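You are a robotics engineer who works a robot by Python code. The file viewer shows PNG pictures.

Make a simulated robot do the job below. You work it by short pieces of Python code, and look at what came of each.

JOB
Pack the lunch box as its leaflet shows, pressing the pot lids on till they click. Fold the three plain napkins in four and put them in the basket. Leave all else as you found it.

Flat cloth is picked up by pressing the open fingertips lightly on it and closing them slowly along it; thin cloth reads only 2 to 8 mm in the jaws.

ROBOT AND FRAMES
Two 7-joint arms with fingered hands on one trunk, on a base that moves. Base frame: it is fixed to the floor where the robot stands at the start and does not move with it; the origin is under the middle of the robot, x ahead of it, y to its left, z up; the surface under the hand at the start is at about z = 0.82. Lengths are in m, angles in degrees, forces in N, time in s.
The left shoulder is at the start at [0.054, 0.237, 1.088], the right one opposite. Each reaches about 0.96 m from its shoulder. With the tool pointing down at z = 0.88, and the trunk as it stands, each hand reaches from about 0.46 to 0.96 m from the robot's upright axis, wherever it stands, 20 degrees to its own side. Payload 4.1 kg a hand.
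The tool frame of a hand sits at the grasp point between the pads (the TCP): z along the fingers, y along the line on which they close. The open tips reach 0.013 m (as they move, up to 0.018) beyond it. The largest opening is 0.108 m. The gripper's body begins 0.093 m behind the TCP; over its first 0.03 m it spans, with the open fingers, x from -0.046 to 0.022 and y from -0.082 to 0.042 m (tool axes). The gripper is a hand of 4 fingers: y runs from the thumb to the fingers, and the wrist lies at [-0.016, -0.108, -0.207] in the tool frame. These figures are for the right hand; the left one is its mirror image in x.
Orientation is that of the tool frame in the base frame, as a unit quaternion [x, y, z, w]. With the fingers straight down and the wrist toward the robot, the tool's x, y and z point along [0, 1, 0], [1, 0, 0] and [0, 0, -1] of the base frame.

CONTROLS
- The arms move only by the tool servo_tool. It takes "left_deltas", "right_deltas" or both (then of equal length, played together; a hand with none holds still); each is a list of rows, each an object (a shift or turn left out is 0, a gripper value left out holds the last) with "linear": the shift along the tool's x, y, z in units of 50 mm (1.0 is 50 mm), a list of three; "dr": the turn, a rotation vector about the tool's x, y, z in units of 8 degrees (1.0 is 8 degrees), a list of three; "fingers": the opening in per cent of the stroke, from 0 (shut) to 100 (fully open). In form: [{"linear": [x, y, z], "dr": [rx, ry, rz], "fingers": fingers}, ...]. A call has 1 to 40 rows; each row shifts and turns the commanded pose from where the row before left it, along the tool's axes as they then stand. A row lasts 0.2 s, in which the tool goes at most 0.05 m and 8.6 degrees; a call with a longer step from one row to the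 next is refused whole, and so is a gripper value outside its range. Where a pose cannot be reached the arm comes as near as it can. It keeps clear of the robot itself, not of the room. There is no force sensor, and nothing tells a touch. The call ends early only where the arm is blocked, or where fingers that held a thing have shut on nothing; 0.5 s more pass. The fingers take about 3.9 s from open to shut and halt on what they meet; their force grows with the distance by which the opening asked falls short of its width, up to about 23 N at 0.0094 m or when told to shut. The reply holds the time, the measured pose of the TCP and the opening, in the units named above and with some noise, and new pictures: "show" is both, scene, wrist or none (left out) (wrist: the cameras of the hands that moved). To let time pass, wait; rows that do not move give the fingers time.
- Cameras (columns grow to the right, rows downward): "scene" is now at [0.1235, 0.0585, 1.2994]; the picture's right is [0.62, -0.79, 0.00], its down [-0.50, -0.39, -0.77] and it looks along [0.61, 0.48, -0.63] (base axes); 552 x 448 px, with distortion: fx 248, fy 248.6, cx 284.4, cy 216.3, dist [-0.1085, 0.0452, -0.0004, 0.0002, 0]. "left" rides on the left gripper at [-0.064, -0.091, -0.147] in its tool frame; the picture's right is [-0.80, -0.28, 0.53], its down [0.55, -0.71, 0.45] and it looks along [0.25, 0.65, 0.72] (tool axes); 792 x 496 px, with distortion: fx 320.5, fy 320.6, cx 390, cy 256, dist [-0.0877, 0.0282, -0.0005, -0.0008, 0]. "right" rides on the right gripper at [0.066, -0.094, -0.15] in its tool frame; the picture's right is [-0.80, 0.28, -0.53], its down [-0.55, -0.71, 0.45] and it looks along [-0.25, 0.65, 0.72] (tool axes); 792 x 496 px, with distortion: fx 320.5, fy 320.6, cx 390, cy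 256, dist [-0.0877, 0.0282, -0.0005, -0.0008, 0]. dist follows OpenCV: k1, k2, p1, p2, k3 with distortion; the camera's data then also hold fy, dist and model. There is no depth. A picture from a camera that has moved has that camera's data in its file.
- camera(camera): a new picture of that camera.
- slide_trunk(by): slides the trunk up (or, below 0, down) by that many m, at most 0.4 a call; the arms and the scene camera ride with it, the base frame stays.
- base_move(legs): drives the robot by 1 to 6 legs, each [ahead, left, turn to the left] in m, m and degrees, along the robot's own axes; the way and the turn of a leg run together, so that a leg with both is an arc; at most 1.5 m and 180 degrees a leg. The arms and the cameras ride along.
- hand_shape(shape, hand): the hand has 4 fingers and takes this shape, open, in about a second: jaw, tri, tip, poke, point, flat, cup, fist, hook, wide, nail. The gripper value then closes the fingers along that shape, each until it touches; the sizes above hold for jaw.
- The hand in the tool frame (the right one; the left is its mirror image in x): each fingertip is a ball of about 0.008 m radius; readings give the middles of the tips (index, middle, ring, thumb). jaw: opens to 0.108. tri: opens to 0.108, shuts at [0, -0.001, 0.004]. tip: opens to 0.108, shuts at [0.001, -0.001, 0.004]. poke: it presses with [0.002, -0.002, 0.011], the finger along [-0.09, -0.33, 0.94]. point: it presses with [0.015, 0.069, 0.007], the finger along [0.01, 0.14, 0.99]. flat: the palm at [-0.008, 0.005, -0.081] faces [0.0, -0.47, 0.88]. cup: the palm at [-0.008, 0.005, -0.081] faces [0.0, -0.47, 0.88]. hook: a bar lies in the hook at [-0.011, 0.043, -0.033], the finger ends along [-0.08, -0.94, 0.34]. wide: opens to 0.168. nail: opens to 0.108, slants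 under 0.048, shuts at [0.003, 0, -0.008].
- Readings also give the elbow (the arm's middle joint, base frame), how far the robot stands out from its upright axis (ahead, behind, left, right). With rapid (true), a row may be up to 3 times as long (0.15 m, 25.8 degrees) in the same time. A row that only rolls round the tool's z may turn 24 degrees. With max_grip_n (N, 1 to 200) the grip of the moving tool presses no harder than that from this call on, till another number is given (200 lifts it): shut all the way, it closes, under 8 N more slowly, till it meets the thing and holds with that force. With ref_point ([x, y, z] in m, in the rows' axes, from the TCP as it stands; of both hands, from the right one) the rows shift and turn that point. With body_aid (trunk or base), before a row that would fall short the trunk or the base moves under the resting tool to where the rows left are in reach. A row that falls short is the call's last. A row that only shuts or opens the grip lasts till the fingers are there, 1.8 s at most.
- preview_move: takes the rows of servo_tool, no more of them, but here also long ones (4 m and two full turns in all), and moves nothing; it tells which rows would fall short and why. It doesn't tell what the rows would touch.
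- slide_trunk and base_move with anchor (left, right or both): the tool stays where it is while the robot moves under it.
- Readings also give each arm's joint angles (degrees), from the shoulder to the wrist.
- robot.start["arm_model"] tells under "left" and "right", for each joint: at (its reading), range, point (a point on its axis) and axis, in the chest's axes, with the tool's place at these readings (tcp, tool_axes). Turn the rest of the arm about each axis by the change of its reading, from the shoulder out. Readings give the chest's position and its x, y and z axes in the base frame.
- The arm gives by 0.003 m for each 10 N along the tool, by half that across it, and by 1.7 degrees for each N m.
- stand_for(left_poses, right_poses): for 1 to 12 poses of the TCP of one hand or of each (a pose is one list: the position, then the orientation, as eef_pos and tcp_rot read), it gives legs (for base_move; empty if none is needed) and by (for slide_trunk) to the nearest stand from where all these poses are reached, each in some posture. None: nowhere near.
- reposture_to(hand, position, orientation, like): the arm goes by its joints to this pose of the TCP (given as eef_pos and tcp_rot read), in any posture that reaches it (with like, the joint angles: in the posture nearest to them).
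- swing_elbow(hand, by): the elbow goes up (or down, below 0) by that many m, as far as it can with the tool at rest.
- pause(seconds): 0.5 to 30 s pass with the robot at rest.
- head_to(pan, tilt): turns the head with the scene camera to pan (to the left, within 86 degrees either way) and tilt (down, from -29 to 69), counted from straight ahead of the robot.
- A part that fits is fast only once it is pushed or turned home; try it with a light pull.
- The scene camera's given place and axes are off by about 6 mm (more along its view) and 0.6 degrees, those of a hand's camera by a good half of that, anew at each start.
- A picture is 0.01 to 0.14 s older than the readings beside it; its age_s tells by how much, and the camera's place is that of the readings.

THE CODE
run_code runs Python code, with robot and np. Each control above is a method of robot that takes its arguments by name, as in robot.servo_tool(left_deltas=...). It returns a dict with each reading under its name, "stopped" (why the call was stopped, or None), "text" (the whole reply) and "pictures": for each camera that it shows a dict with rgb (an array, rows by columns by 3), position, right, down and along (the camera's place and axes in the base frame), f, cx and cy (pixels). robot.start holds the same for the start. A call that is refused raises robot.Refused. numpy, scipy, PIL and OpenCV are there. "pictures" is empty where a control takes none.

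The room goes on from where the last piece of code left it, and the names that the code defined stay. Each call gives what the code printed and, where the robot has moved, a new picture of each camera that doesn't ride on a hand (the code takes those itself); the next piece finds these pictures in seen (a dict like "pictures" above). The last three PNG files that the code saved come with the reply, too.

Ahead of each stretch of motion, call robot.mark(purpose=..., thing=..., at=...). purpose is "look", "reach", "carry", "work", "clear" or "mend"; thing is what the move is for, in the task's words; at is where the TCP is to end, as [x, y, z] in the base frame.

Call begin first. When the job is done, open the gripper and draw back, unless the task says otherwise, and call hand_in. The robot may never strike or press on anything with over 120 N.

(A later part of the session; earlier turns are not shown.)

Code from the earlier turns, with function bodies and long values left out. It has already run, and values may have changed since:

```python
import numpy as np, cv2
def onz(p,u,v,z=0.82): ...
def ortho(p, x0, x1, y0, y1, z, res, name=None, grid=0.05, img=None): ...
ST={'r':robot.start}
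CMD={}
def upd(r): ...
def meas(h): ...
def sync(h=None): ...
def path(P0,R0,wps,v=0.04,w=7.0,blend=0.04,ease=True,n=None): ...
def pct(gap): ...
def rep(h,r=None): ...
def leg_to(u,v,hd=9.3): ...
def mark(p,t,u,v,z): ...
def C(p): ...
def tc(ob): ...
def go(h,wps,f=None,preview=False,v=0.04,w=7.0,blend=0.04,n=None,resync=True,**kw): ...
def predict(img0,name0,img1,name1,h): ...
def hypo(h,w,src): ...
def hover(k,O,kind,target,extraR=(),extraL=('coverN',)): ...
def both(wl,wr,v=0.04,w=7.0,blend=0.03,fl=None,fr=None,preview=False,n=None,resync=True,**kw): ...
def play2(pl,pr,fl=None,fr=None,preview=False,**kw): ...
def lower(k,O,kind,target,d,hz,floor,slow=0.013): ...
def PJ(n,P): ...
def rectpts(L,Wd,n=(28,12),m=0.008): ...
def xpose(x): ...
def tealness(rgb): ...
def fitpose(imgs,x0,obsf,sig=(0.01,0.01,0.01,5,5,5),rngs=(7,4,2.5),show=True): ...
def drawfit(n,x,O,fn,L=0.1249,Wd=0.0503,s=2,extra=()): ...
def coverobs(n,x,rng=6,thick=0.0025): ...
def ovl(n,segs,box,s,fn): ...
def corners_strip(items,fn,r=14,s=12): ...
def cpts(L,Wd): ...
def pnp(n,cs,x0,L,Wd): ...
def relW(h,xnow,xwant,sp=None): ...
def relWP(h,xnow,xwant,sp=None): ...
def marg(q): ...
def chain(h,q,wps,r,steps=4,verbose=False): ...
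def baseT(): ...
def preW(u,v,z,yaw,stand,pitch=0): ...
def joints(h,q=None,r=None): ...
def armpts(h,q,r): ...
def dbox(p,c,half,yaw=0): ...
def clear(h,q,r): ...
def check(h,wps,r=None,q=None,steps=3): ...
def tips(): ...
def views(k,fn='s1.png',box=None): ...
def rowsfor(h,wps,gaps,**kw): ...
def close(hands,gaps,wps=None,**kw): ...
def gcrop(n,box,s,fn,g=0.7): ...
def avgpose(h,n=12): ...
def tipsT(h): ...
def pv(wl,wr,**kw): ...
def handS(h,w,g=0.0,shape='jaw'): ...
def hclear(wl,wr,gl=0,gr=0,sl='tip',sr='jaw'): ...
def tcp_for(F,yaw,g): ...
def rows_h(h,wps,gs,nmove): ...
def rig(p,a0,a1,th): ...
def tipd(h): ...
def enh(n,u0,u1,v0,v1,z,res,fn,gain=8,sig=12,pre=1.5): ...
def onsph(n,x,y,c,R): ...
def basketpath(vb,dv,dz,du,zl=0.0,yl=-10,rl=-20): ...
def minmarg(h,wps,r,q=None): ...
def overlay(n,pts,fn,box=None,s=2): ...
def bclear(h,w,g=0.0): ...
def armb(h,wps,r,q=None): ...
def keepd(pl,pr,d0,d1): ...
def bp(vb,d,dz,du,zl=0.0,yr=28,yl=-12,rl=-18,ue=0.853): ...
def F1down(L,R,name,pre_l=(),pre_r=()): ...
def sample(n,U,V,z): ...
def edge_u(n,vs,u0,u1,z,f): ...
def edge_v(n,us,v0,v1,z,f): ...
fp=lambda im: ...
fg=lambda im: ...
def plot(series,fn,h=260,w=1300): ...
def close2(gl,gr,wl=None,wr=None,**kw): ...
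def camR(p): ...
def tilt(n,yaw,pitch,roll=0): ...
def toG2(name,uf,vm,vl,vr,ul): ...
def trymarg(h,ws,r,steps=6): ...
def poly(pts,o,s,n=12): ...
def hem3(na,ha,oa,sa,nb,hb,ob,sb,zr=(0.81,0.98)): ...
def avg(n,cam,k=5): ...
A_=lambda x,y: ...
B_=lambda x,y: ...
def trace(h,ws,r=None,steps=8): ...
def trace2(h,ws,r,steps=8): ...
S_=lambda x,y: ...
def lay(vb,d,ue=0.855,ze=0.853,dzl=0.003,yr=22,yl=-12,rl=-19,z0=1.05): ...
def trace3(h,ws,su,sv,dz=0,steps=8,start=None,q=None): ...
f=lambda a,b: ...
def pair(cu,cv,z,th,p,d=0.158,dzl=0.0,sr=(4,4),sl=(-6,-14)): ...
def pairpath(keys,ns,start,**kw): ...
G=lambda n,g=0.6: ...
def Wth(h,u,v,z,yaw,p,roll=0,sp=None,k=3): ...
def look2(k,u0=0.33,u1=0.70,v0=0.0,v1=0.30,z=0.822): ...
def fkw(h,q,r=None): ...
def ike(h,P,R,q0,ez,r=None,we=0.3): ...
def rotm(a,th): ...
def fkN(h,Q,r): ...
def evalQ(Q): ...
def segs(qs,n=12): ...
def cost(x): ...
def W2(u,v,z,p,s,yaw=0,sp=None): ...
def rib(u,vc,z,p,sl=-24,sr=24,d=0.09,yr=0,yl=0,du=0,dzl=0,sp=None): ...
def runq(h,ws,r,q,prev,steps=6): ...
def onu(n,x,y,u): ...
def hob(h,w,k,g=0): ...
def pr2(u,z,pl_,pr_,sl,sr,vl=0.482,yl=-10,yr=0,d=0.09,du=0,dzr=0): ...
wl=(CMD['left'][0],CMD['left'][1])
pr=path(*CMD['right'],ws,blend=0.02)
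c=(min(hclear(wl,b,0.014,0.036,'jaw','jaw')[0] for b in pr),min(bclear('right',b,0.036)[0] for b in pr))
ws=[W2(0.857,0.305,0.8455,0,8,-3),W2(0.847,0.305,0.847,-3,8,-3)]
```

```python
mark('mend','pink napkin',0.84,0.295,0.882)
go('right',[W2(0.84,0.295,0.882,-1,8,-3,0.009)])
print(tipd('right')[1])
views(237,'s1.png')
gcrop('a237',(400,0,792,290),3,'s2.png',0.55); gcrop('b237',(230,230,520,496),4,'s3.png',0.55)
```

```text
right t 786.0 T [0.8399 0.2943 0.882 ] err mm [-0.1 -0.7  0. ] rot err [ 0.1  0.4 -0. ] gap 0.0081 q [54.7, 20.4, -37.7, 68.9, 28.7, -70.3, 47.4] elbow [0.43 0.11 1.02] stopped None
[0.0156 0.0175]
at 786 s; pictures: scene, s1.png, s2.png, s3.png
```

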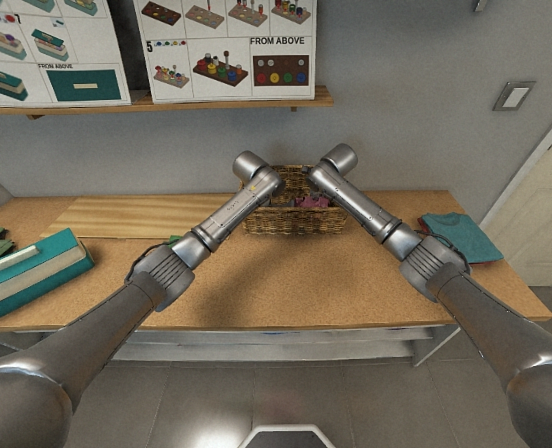

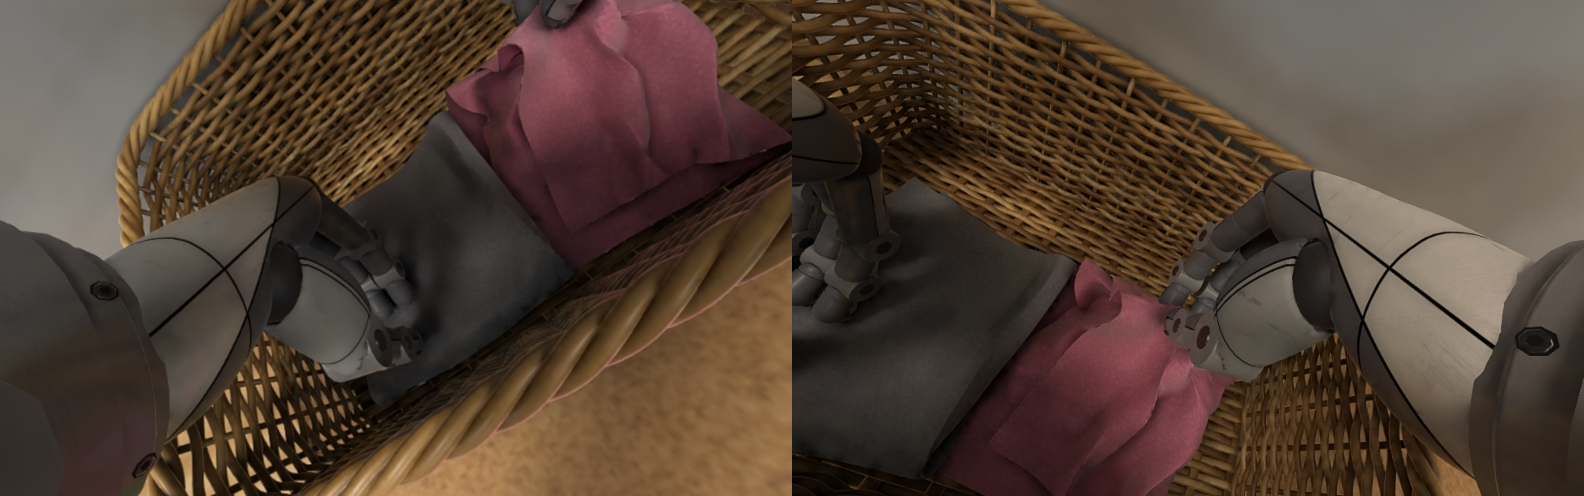

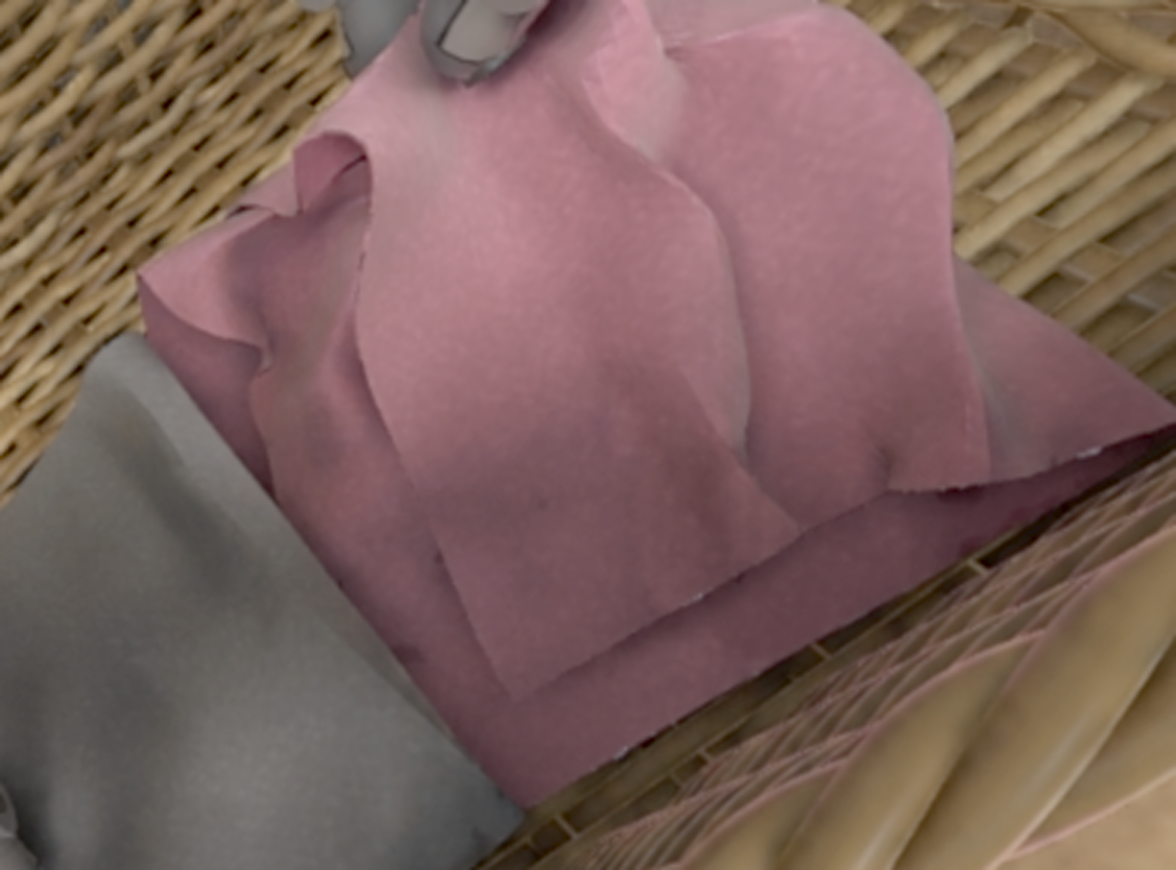

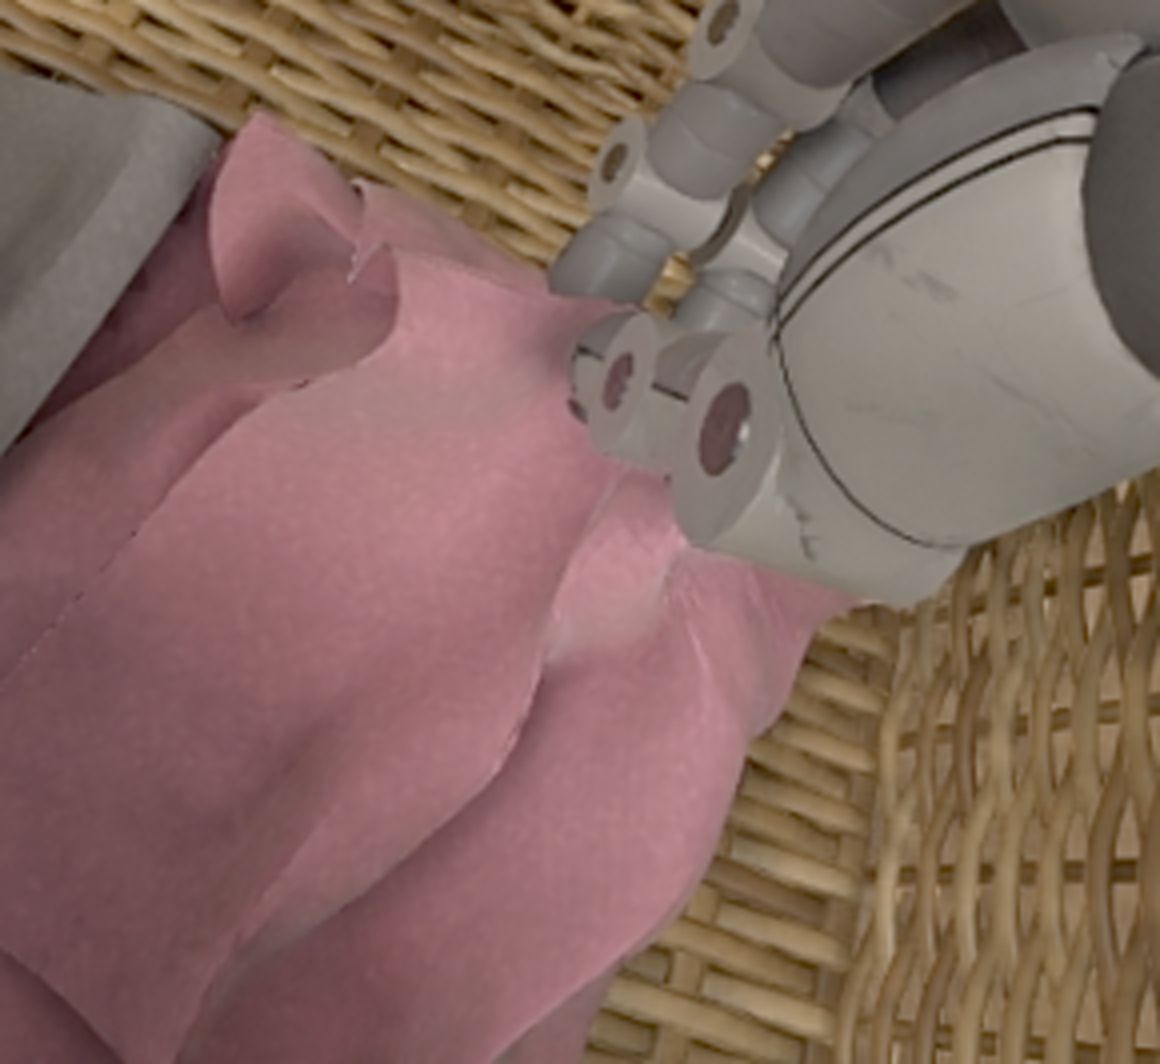

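```python
ws=[W2(0.815,0.287,0.955,8,10,-3,0.013)]
print(bclear('right',ws[0]),runq('right',ws,ST['r'],np.array(ST['r']['right_joint angles']),meas('right'))[0])
mark('mend','pink napkin',0.815,0.287,0.955)
go('right',ws)
print(tipd('right')[1])
views(238,'s1.png')
gcrop('a238',(380,0,792,300),3,'s2.png',0.55); gcrop('s238',(240,140,370,240),8,'s3.png',0.7)
```

```text
(0.037, 23, 0.088) [(41, 0.0, [50, 25, -35, 87, 23, -74, 52], [0.41, 0.07, 1.01], 'tb', 0.133, 'bk', 0.11, 'sh', 0.084)]
right t 788.8 T [0.8153 0.2876 0.9554] err mm [0.3 0.6 0.4] rot err [-0.3 -0.2  0.2] gap 0.0081 q [50.2, 24.9, -34.4, 87.4, 22.5, -74.9, 51.5] elbow [0.41 0.07 1.01] stopped None
[0.0156 0.0175]
at 789 s; pictures: scene, s1.png, s2.png, s3.png
```

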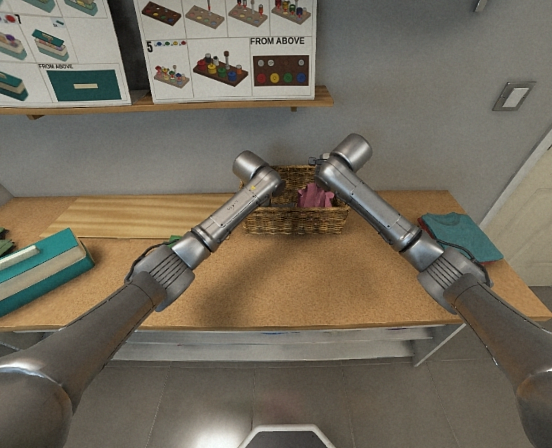

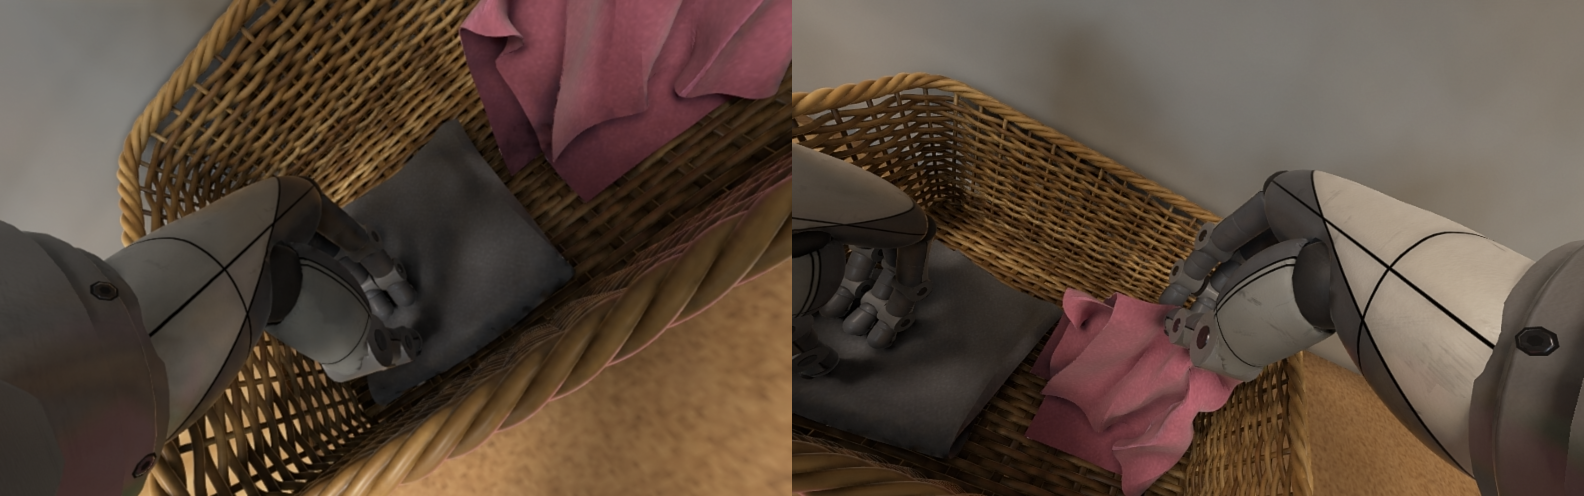

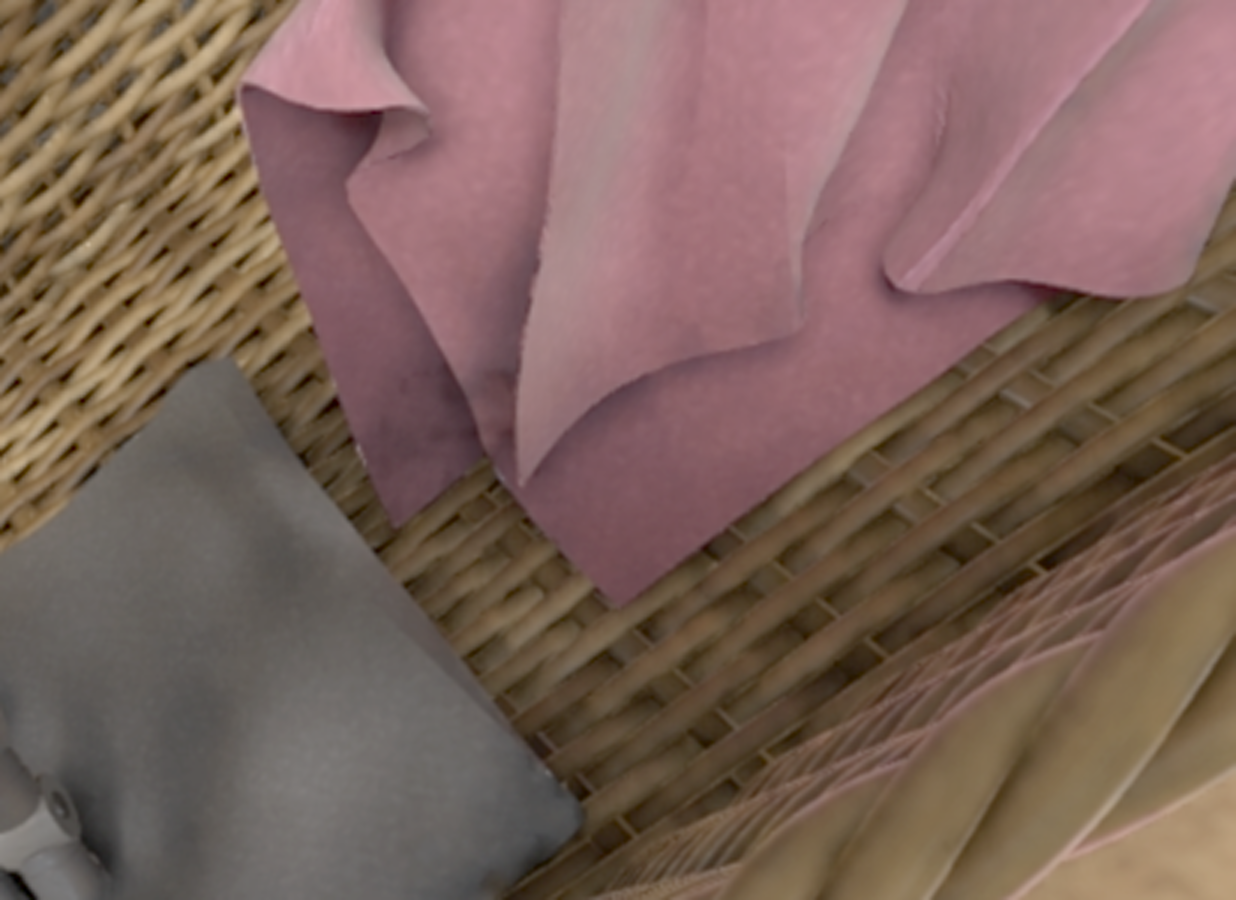

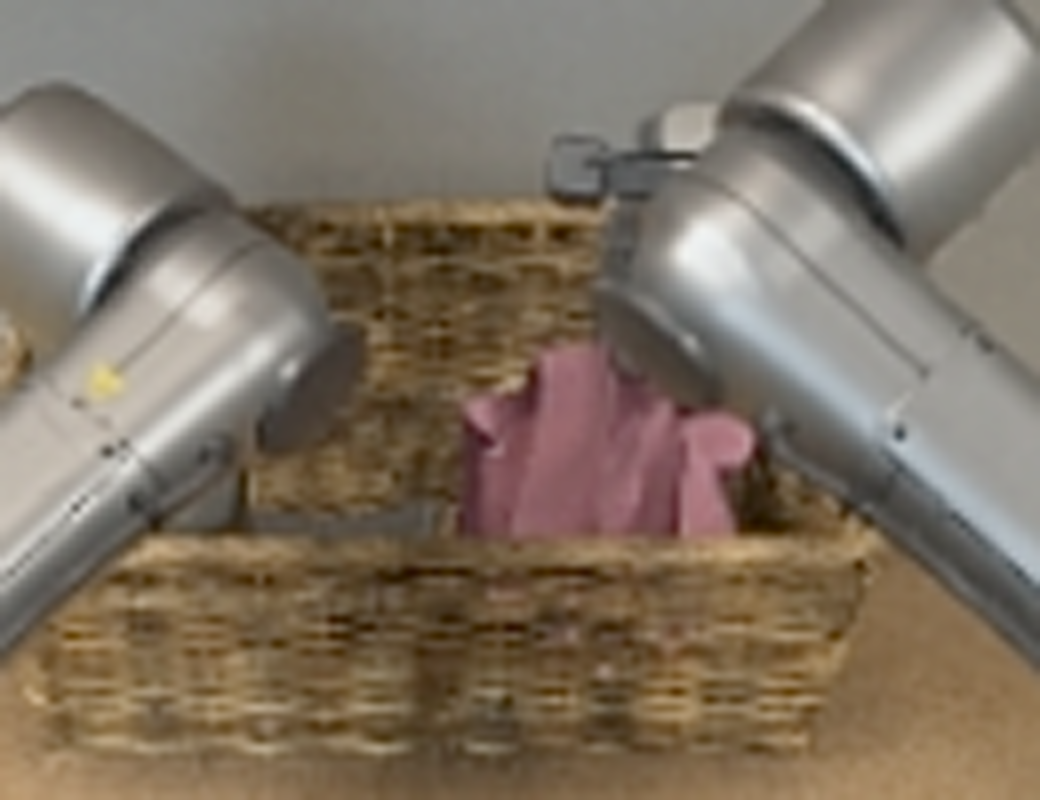

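```python
ws=[W2(0.778,0.469,0.875,-13,0,-6,0.012),W2(0.82,0.478,0.955,4,-8,-6,0.03)]
pl=path(*CMD['left'],ws,blend=0.015); wr=(CMD['right'][0],CMD['right'][1])
c=(min(hclear(a,wr,0.014,0,'jaw','jaw')[0] for a in pl),min(bclear('left',a,0.014)[0] for a in pl)); print(c); assert min(c)>0.006
mark('clear','grey napkin',0.82,0.478,0.955)
go('left',ws,blend=0.015)
views(239,'s1.png'); avg('a239','left',4); avg('b239','right',4)
ortho(C('a239'),0.70,0.95,0.22,0.54,0.836,0.0004,'s2.png',0.02,img=G('a239')); gcrop('b239',(0,200,300,480),4,'s3.png',0.55)
```

```text
(0.046, 0.015)
left t 790.8 T [0.8199 0.4797 0.9504] err mm [-0.1  1.7 -4.6] rot err [-0.   0.6  0. ] gap 0.014 q [53.6, 17.2, -30.0, 80.0, 25.1, -77.6, 39.5] elbow [0.43 0.69 1.01] stopped None
at 791 s; pictures: scene, s1.png, s2.png, s3.png
```

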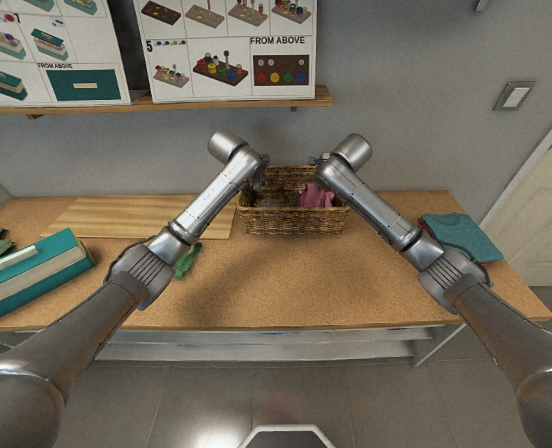

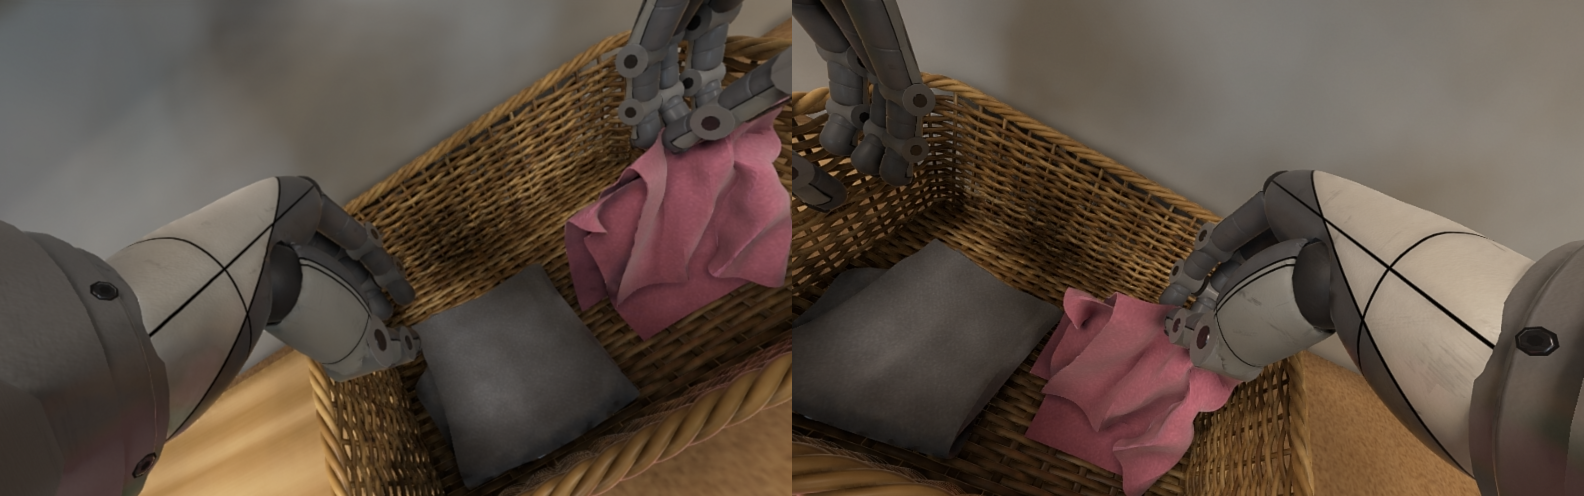

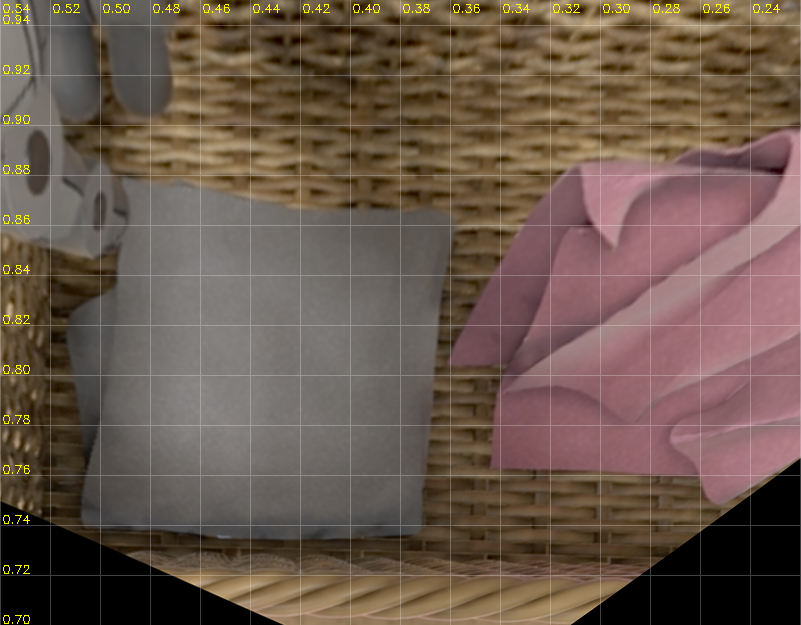

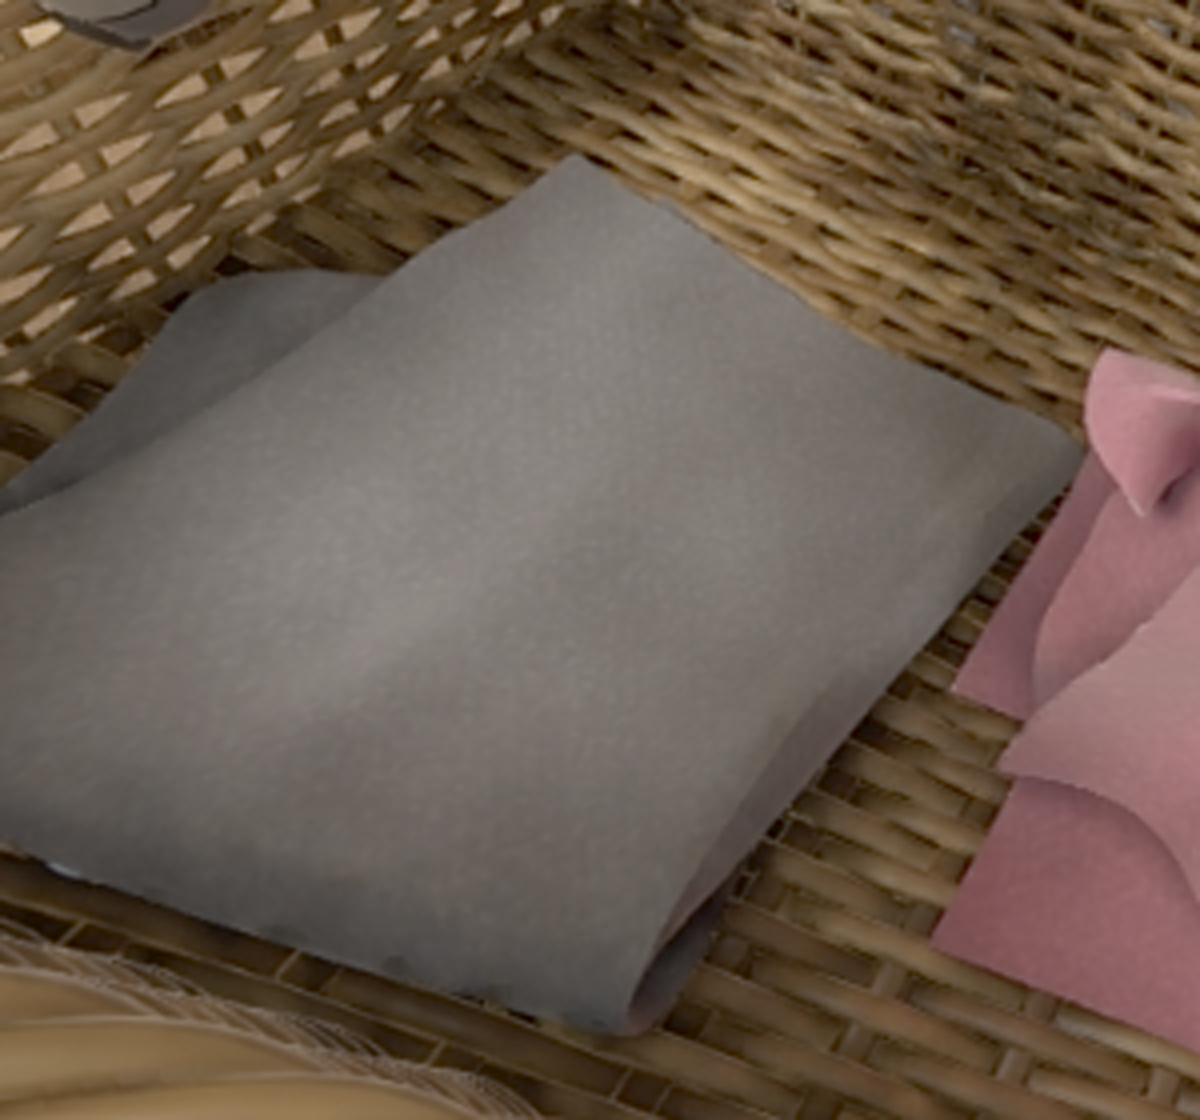

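```python
sync(); wl=(CMD['left'][0],CMD['left'][1])
ws=[W2(0.785,0.283,1.03,25,14,-3),W2(0.75,0.27,1.135,42,16,-3),W2(0.64,0.24,1.135,38,14,0)]
pr=path(*CMD['right'],ws,v=0.025,blend=0.04)
print(min(hob('right',w,'shelf') for w in pr),min(hclear(wl,b,0.014,0,'jaw','jaw')[0] for b in pr)); 
for x in runq('right',ws,ST['r'],np.array(ST['r']['right_joint angles']),meas('right'))[0]: print(x)
mark('mend','pink napkin',0.64,0.24,1.135)
go('right',ws,v=0.025,blend=0.04)
print(tipd('right')[1])
views(240,'s1.png'); avg('s240','scene')
gcrop('s240',(270,120,420,270),7,'s2.png',0.7)
```

```text
0.044 0.07
(40, 0.0, [44, 28, -32, 104, 11, -70, 56], [0.38, 0.04, 0.98], 'tb', 0.109, 'bk', 0.156, 'sh', 0.131)
(27, 0.0, [42, 31, -28, 117, 2, -67, 56], [0.37, 0.02, 0.98], 'tb', 0.108, 'bk', 0.225, 'sh', 0.183)
(6, 0.0, [35, 38, -25, 138, 8, -81, 57], [0.33, -0.03, 0.98], 'tb', 0.112, 'bk', 0.3, 'sh', 0.291)
right t 794.1 T [0.639  0.2391 1.1337] err mm [-1.  -0.9 -1.3] rot err [ 0.2 -0.3  0.1] gap 0.0079 q [34.2, 39.1, -25.7, 138.3, 8.1, -80.2, 57.7] elbow [ 0.32 -0.04  0.98] stopped None
[0.0157 0.0174]
at 796 s; pictures: scene, s1.png, s2.png
```

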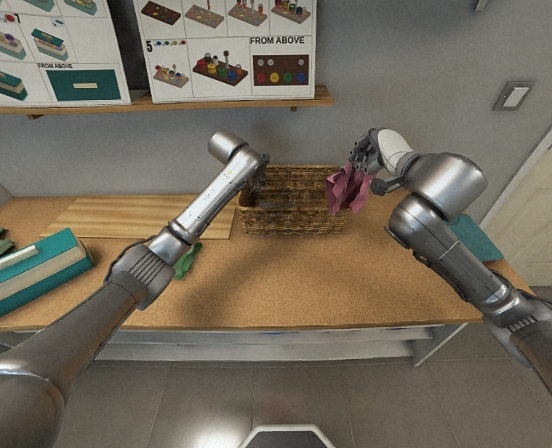

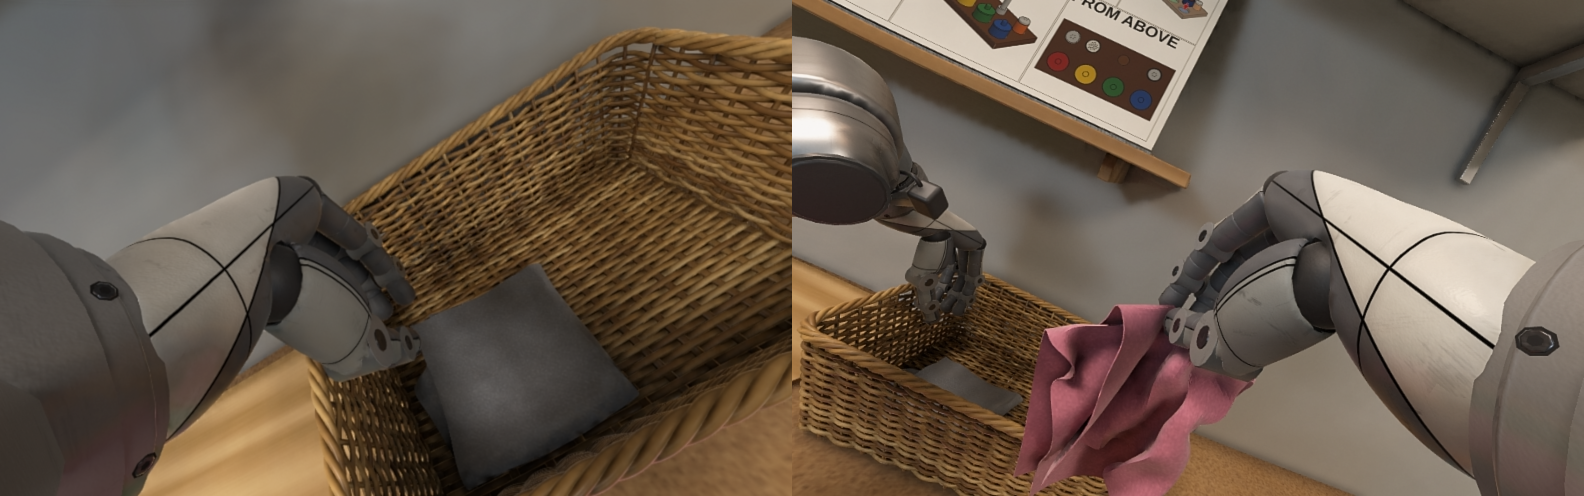

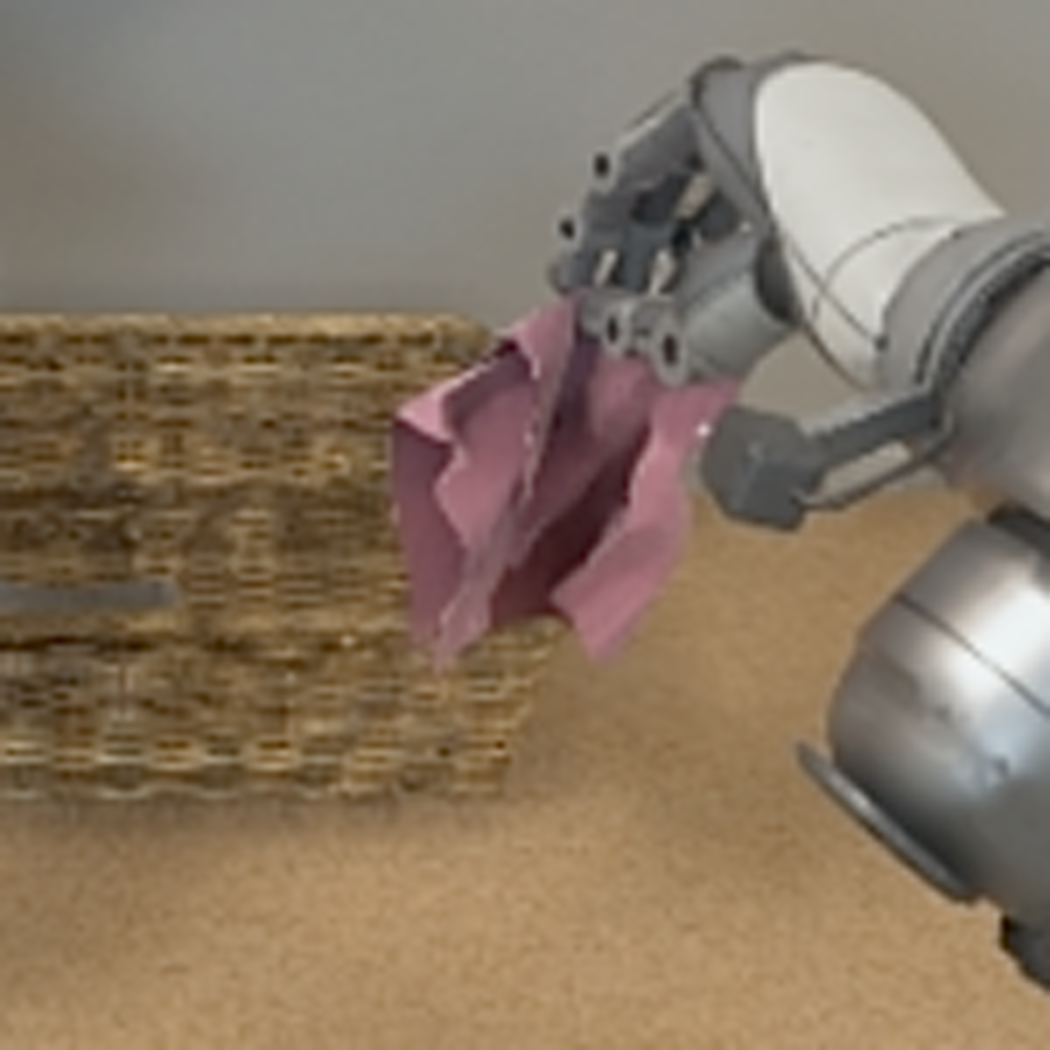

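```python
sync(); wr=(CMD['right'][0],CMD['right'][1])
ws=[W2(0.79,0.478,1.01,18,-10,-10),W2(0.66,0.46,1.03,35,-14,-35)]
pl=path(*CMD['left'],ws,v=0.035,blend=0.04)
print(min(hob('left',w,'shelf') for w in pl),min(hclear(a,wr,0.014,0,'jaw','jaw')[0] for a in pl),min(bclear('left',a,0.014)[0] for a in pl))
for x in runq('left',ws,ST['r'],np.array(ST['r']['left_joint angles']),meas('left'))[0]: print(x)
mark('clear','grey napkin',0.66,0.46,1.03)
go('left',ws,v=0.035,blend=0.04)
views(241,'s1.png')
```

```text
0.073 0.174 0.028
(38, 0.0, [47, 20, -28, 97, 20, -73, 40], [0.4, 0.72, 0.98], 'tb', 0.107, 'bk', 0.148, 'sh', 0.1)
(21, 0.0, [30, 30, -25, 123, 39, -54, 23], [0.31, 0.81, 0.94], 'tb', 0.086, 'bk', 0.176, 'sh', 0.212)
left t 798.0 T [0.6594 0.4596 1.0299] err mm [-0.6 -0.4 -0.1] rot err [ 0.  -0.   0.5] gap 0.014 q [30.5, 30.1, -25.4, 123.3, 37.8, -54.9, 24.0] elbow [0.31 0.81 0.94] stopped None
at 798 s; pictures: scene, s1.png
```

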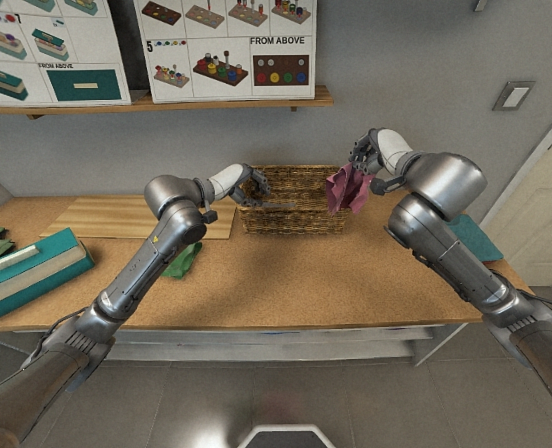

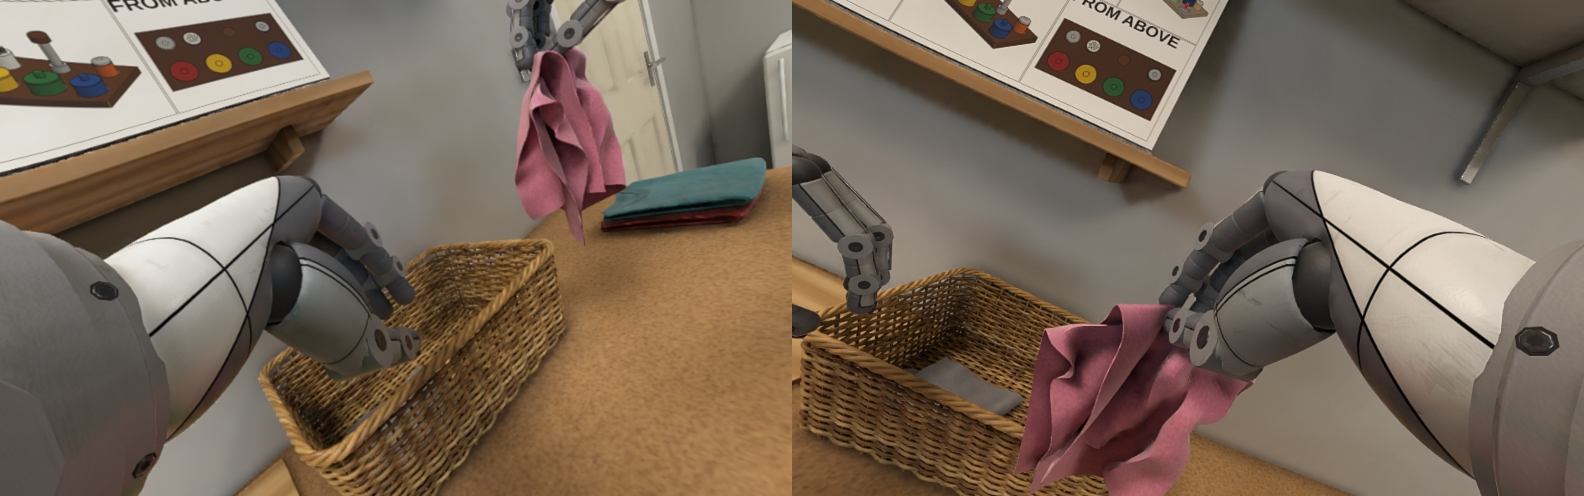

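```python
avg('a241','left',5); avg('b241','right',4); avg('s241','scene',6)
gcrop('a241',(490,20,650,260),4.5,'s1.png',0.6); gcrop('b241',(200,280,480,496),4,'s2.png',0.55); gcrop('s241',(315,150,385,220),14,'s3.png',0.6)
```

```text
at 798 s; pictures: s1.png, s2.png, s3.png
```

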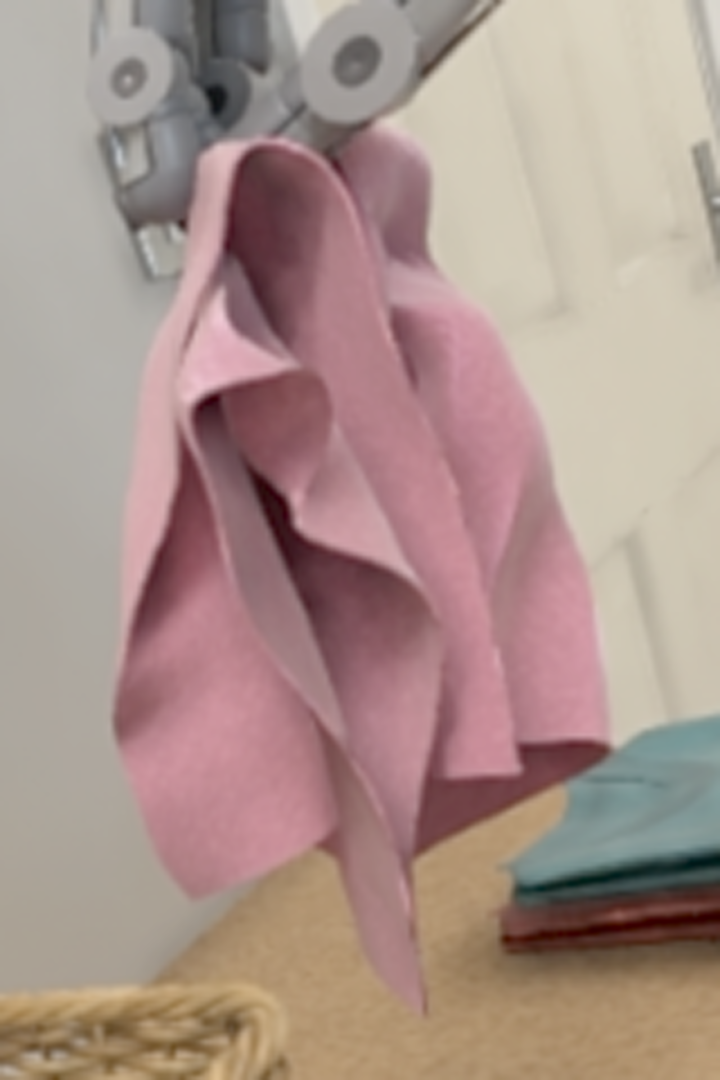

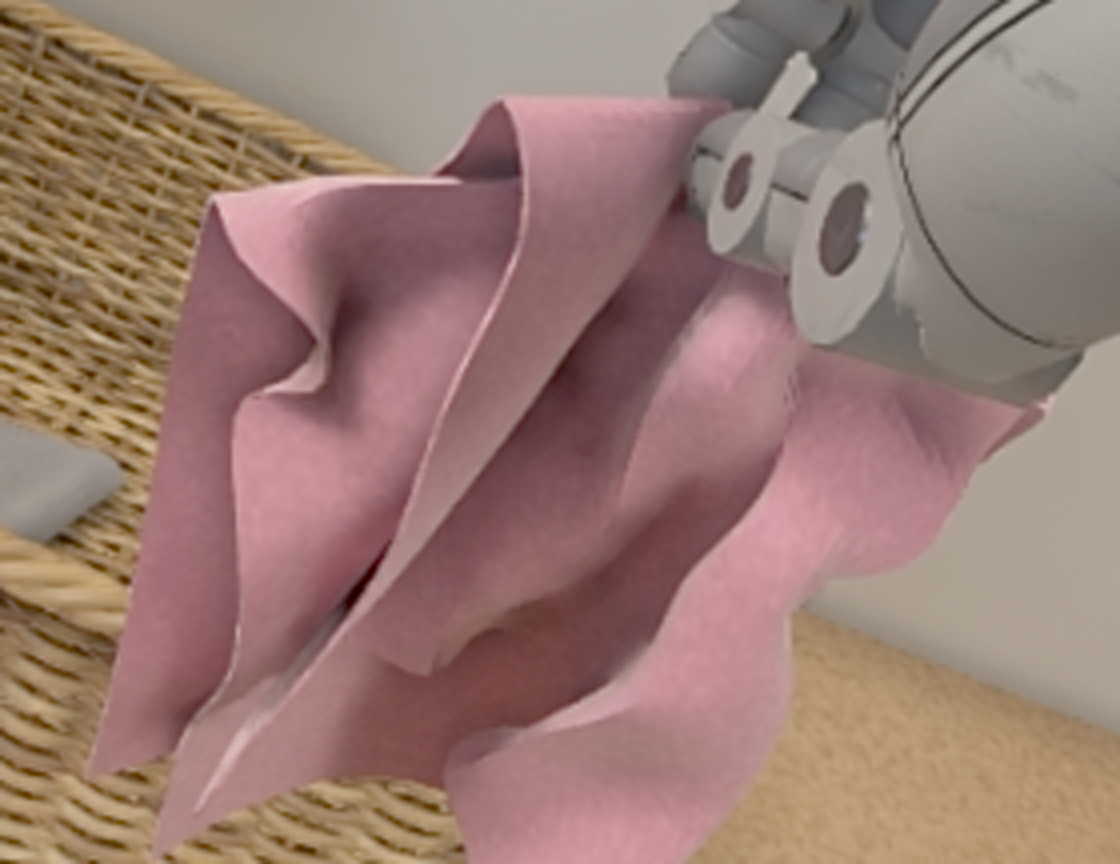

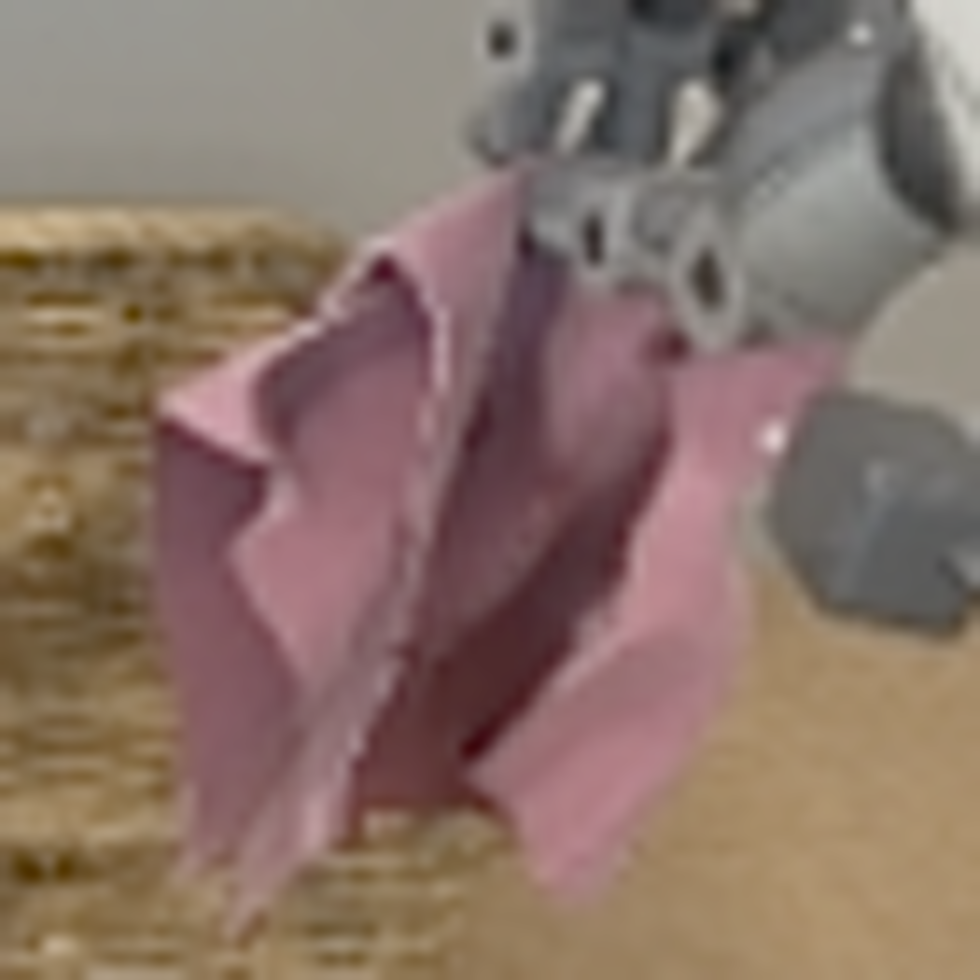

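```python
A=lambda x,y:('a241',490+x/4.5,20+y/4.5); B=lambda x,y:('b241',200+x/4,280+y/4); S=lambda x,y:('s241',315+x/14,150+y/14)
print('L2'); tc([B(92,780),S(190,880)]); tc([B(92,780),A(425,1015)]); tc([B(92,780),A(412,900)])
print('L3'); tc([B(155,860),S(240,930)]); tc([B(155,860),A(425,1015)])
print('L4'); tc([B(197,812),S(325,850),A(520,775)])
print('inner mid'); tc([B(215,200),S(160,412),A(190,405)])
print('L1 ray',[np.round(np.array(onz(C('a241'),533.3,219.3,z)),3) for z in (0.97,0.985,1.0)])
```

```text
L2
[0.6266 0.2906 0.9954] [array([0.1, 4.3]), array([-0.5, -0.8])]
[0.6303 0.2923 0.9872] [array([-3.2,  7.2]), array([-4.9, -2.3])]
[0.6227 0.291  1.0061] [array([ 1.2, -2.9]), array([1.9, 0.8])]
L3
[0.6351 0.2772 0.9742] [array([0.4, 3. ]), array([-0.4, -0.5])]
[0.6343 0.2782 0.9776] [array([-0.1,  0.2]), array([-0.1, -0.1])]
L4
[0.6087 0.2725 1.0196] [array([0.1, 6. ]), array([-0.6, -1.3]), array([0.8, 0.7])]
inner mid
[0.6258 0.3062 1.0996] [array([-2.3,  3. ]), array([-0. , -1.4]), array([1.7, 1. ])]
L1 ray [array([0.737, 0.183, 0.97 ]), array([0.712, 0.221, 0.985]), array([0.687, 0.259, 1.   ])]
at 798 s; pictures: none, as the robot has not moved
```

```python
sync(); wr=(CMD['right'][0],CMD['right'][1])
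for s_,yw,p_ in [(-60,0,0),(-75,0,0),(-90,0,0),(-75,-15,0),(-75,15,0),(-100,0,0)]:
    ws=[W2(0.68,0.38,1.02,15,s_*0.7,yw-10),W2(0.685,0.31,1.015,p_,s_,yw),W2(0.685,0.245,1.012,p_,s_,yw)]
    o=runq('left',ws,ST['r'],np.array(ST['r']['left_joint angles']),meas('left'))[0]
    print(s_,yw,o[-1][:4],min(x[0] for x in o),hclear(ws[-1],wr,0.04,0,'jaw','jaw'))
mark('mend','pink napkin',0.48,0.157,1.134)
r=upd(robot.base_move(legs=[leg_to(-0.15,0.33)])); sync(); print(r['stopped'],baseT()); rep('left');rep('right')
```

```text
-60 0 (18, 0.0, [37, -5, -25, 99, 21, -64, 68], [0.33, 0.58, 0.91]) 18 (0.071, 9, 12)
-75 0 (16, 0.0, [31, -7, -21, 99, 28, -52, 64], [0.3, 0.57, 0.89]) 16 (0.09, 9, 12)
-90 0 (13, 0.0, [26, -10, -18, 97, 41, -40, 57], [0.27, 0.56, 0.88]) 13 (0.097, 11, 12)
-75 -15 (27, 0.0, [39, 4, -24, 93, 57, -50, 54], [0.36, 0.63, 0.93]) 24 (0.095, 11, 12)
-75 15 (3, 0.0, [24, -20, -20, 100, 2, -50, 70], [0.24, 0.49, 0.89]) 3 (0.082, 9, 12)
-100 0 (13, 0.0, [25, -10, -17, 94, 54, -32, 50], [0.27, 0.56, 0.87]) 13 (0.096, 12, 12)
None (np.float64(-0.14704319442414118), np.float64(0.3322296629946583), 0.1999999999999993)
left t 800.2 T [0.4984 0.3816 1.0293] err mm [0. 0. 0.] rot err [0. 0. 0.] gap 0.014 q [30.6, 30.1, -25.4, 123.1, 38.0, -54.9, 24.0] elbow [0.15 0.73 0.94] stopped None
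right t 800.2 T [0.4791 0.1615 1.1335] err mm [0. 0. 0.] rot err [0. 0. 0.] gap 0.0079 q [34.3, 39.1, -25.7, 138.0, 8.3, -80.2, 57.7] elbow [ 0.16 -0.12  0.98] stopped None
at 801 s; pictures: scene
```

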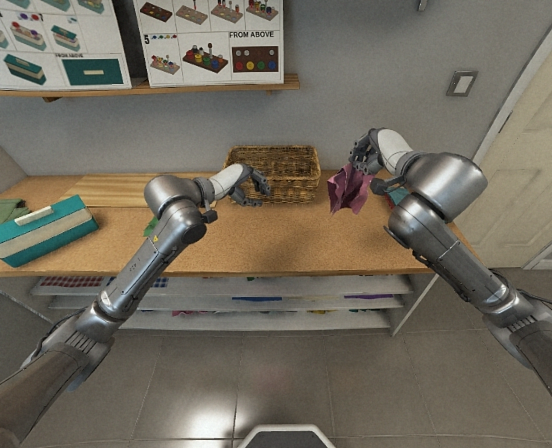

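```python
avg('a242','left',3)
ws=[W2(0.535,0.275,1.015,0,-75,-15)]
mark('reach','pink napkin',0.53,0.17,1.012)
go('left',ws,f=pct(0.035))
views(243,'s1.png'); avg('a243','left',3)
gcrop('a242',(490,20,650,260),4.5,'s2.png',0.6)
```

```text
left t 804.6 T [0.5347 0.2744 1.0157] err mm [-0.3 -0.6  0.7] rot err [ 0.3  0.1 -0.1] gap 0.034 q [36.6, 14.2, -17.3, 97.6, 68.7, -55.5, 48.9] elbow [0.19 0.63 0.93] stopped None
at 805 s; pictures: scene, s1.png, s2.png
```

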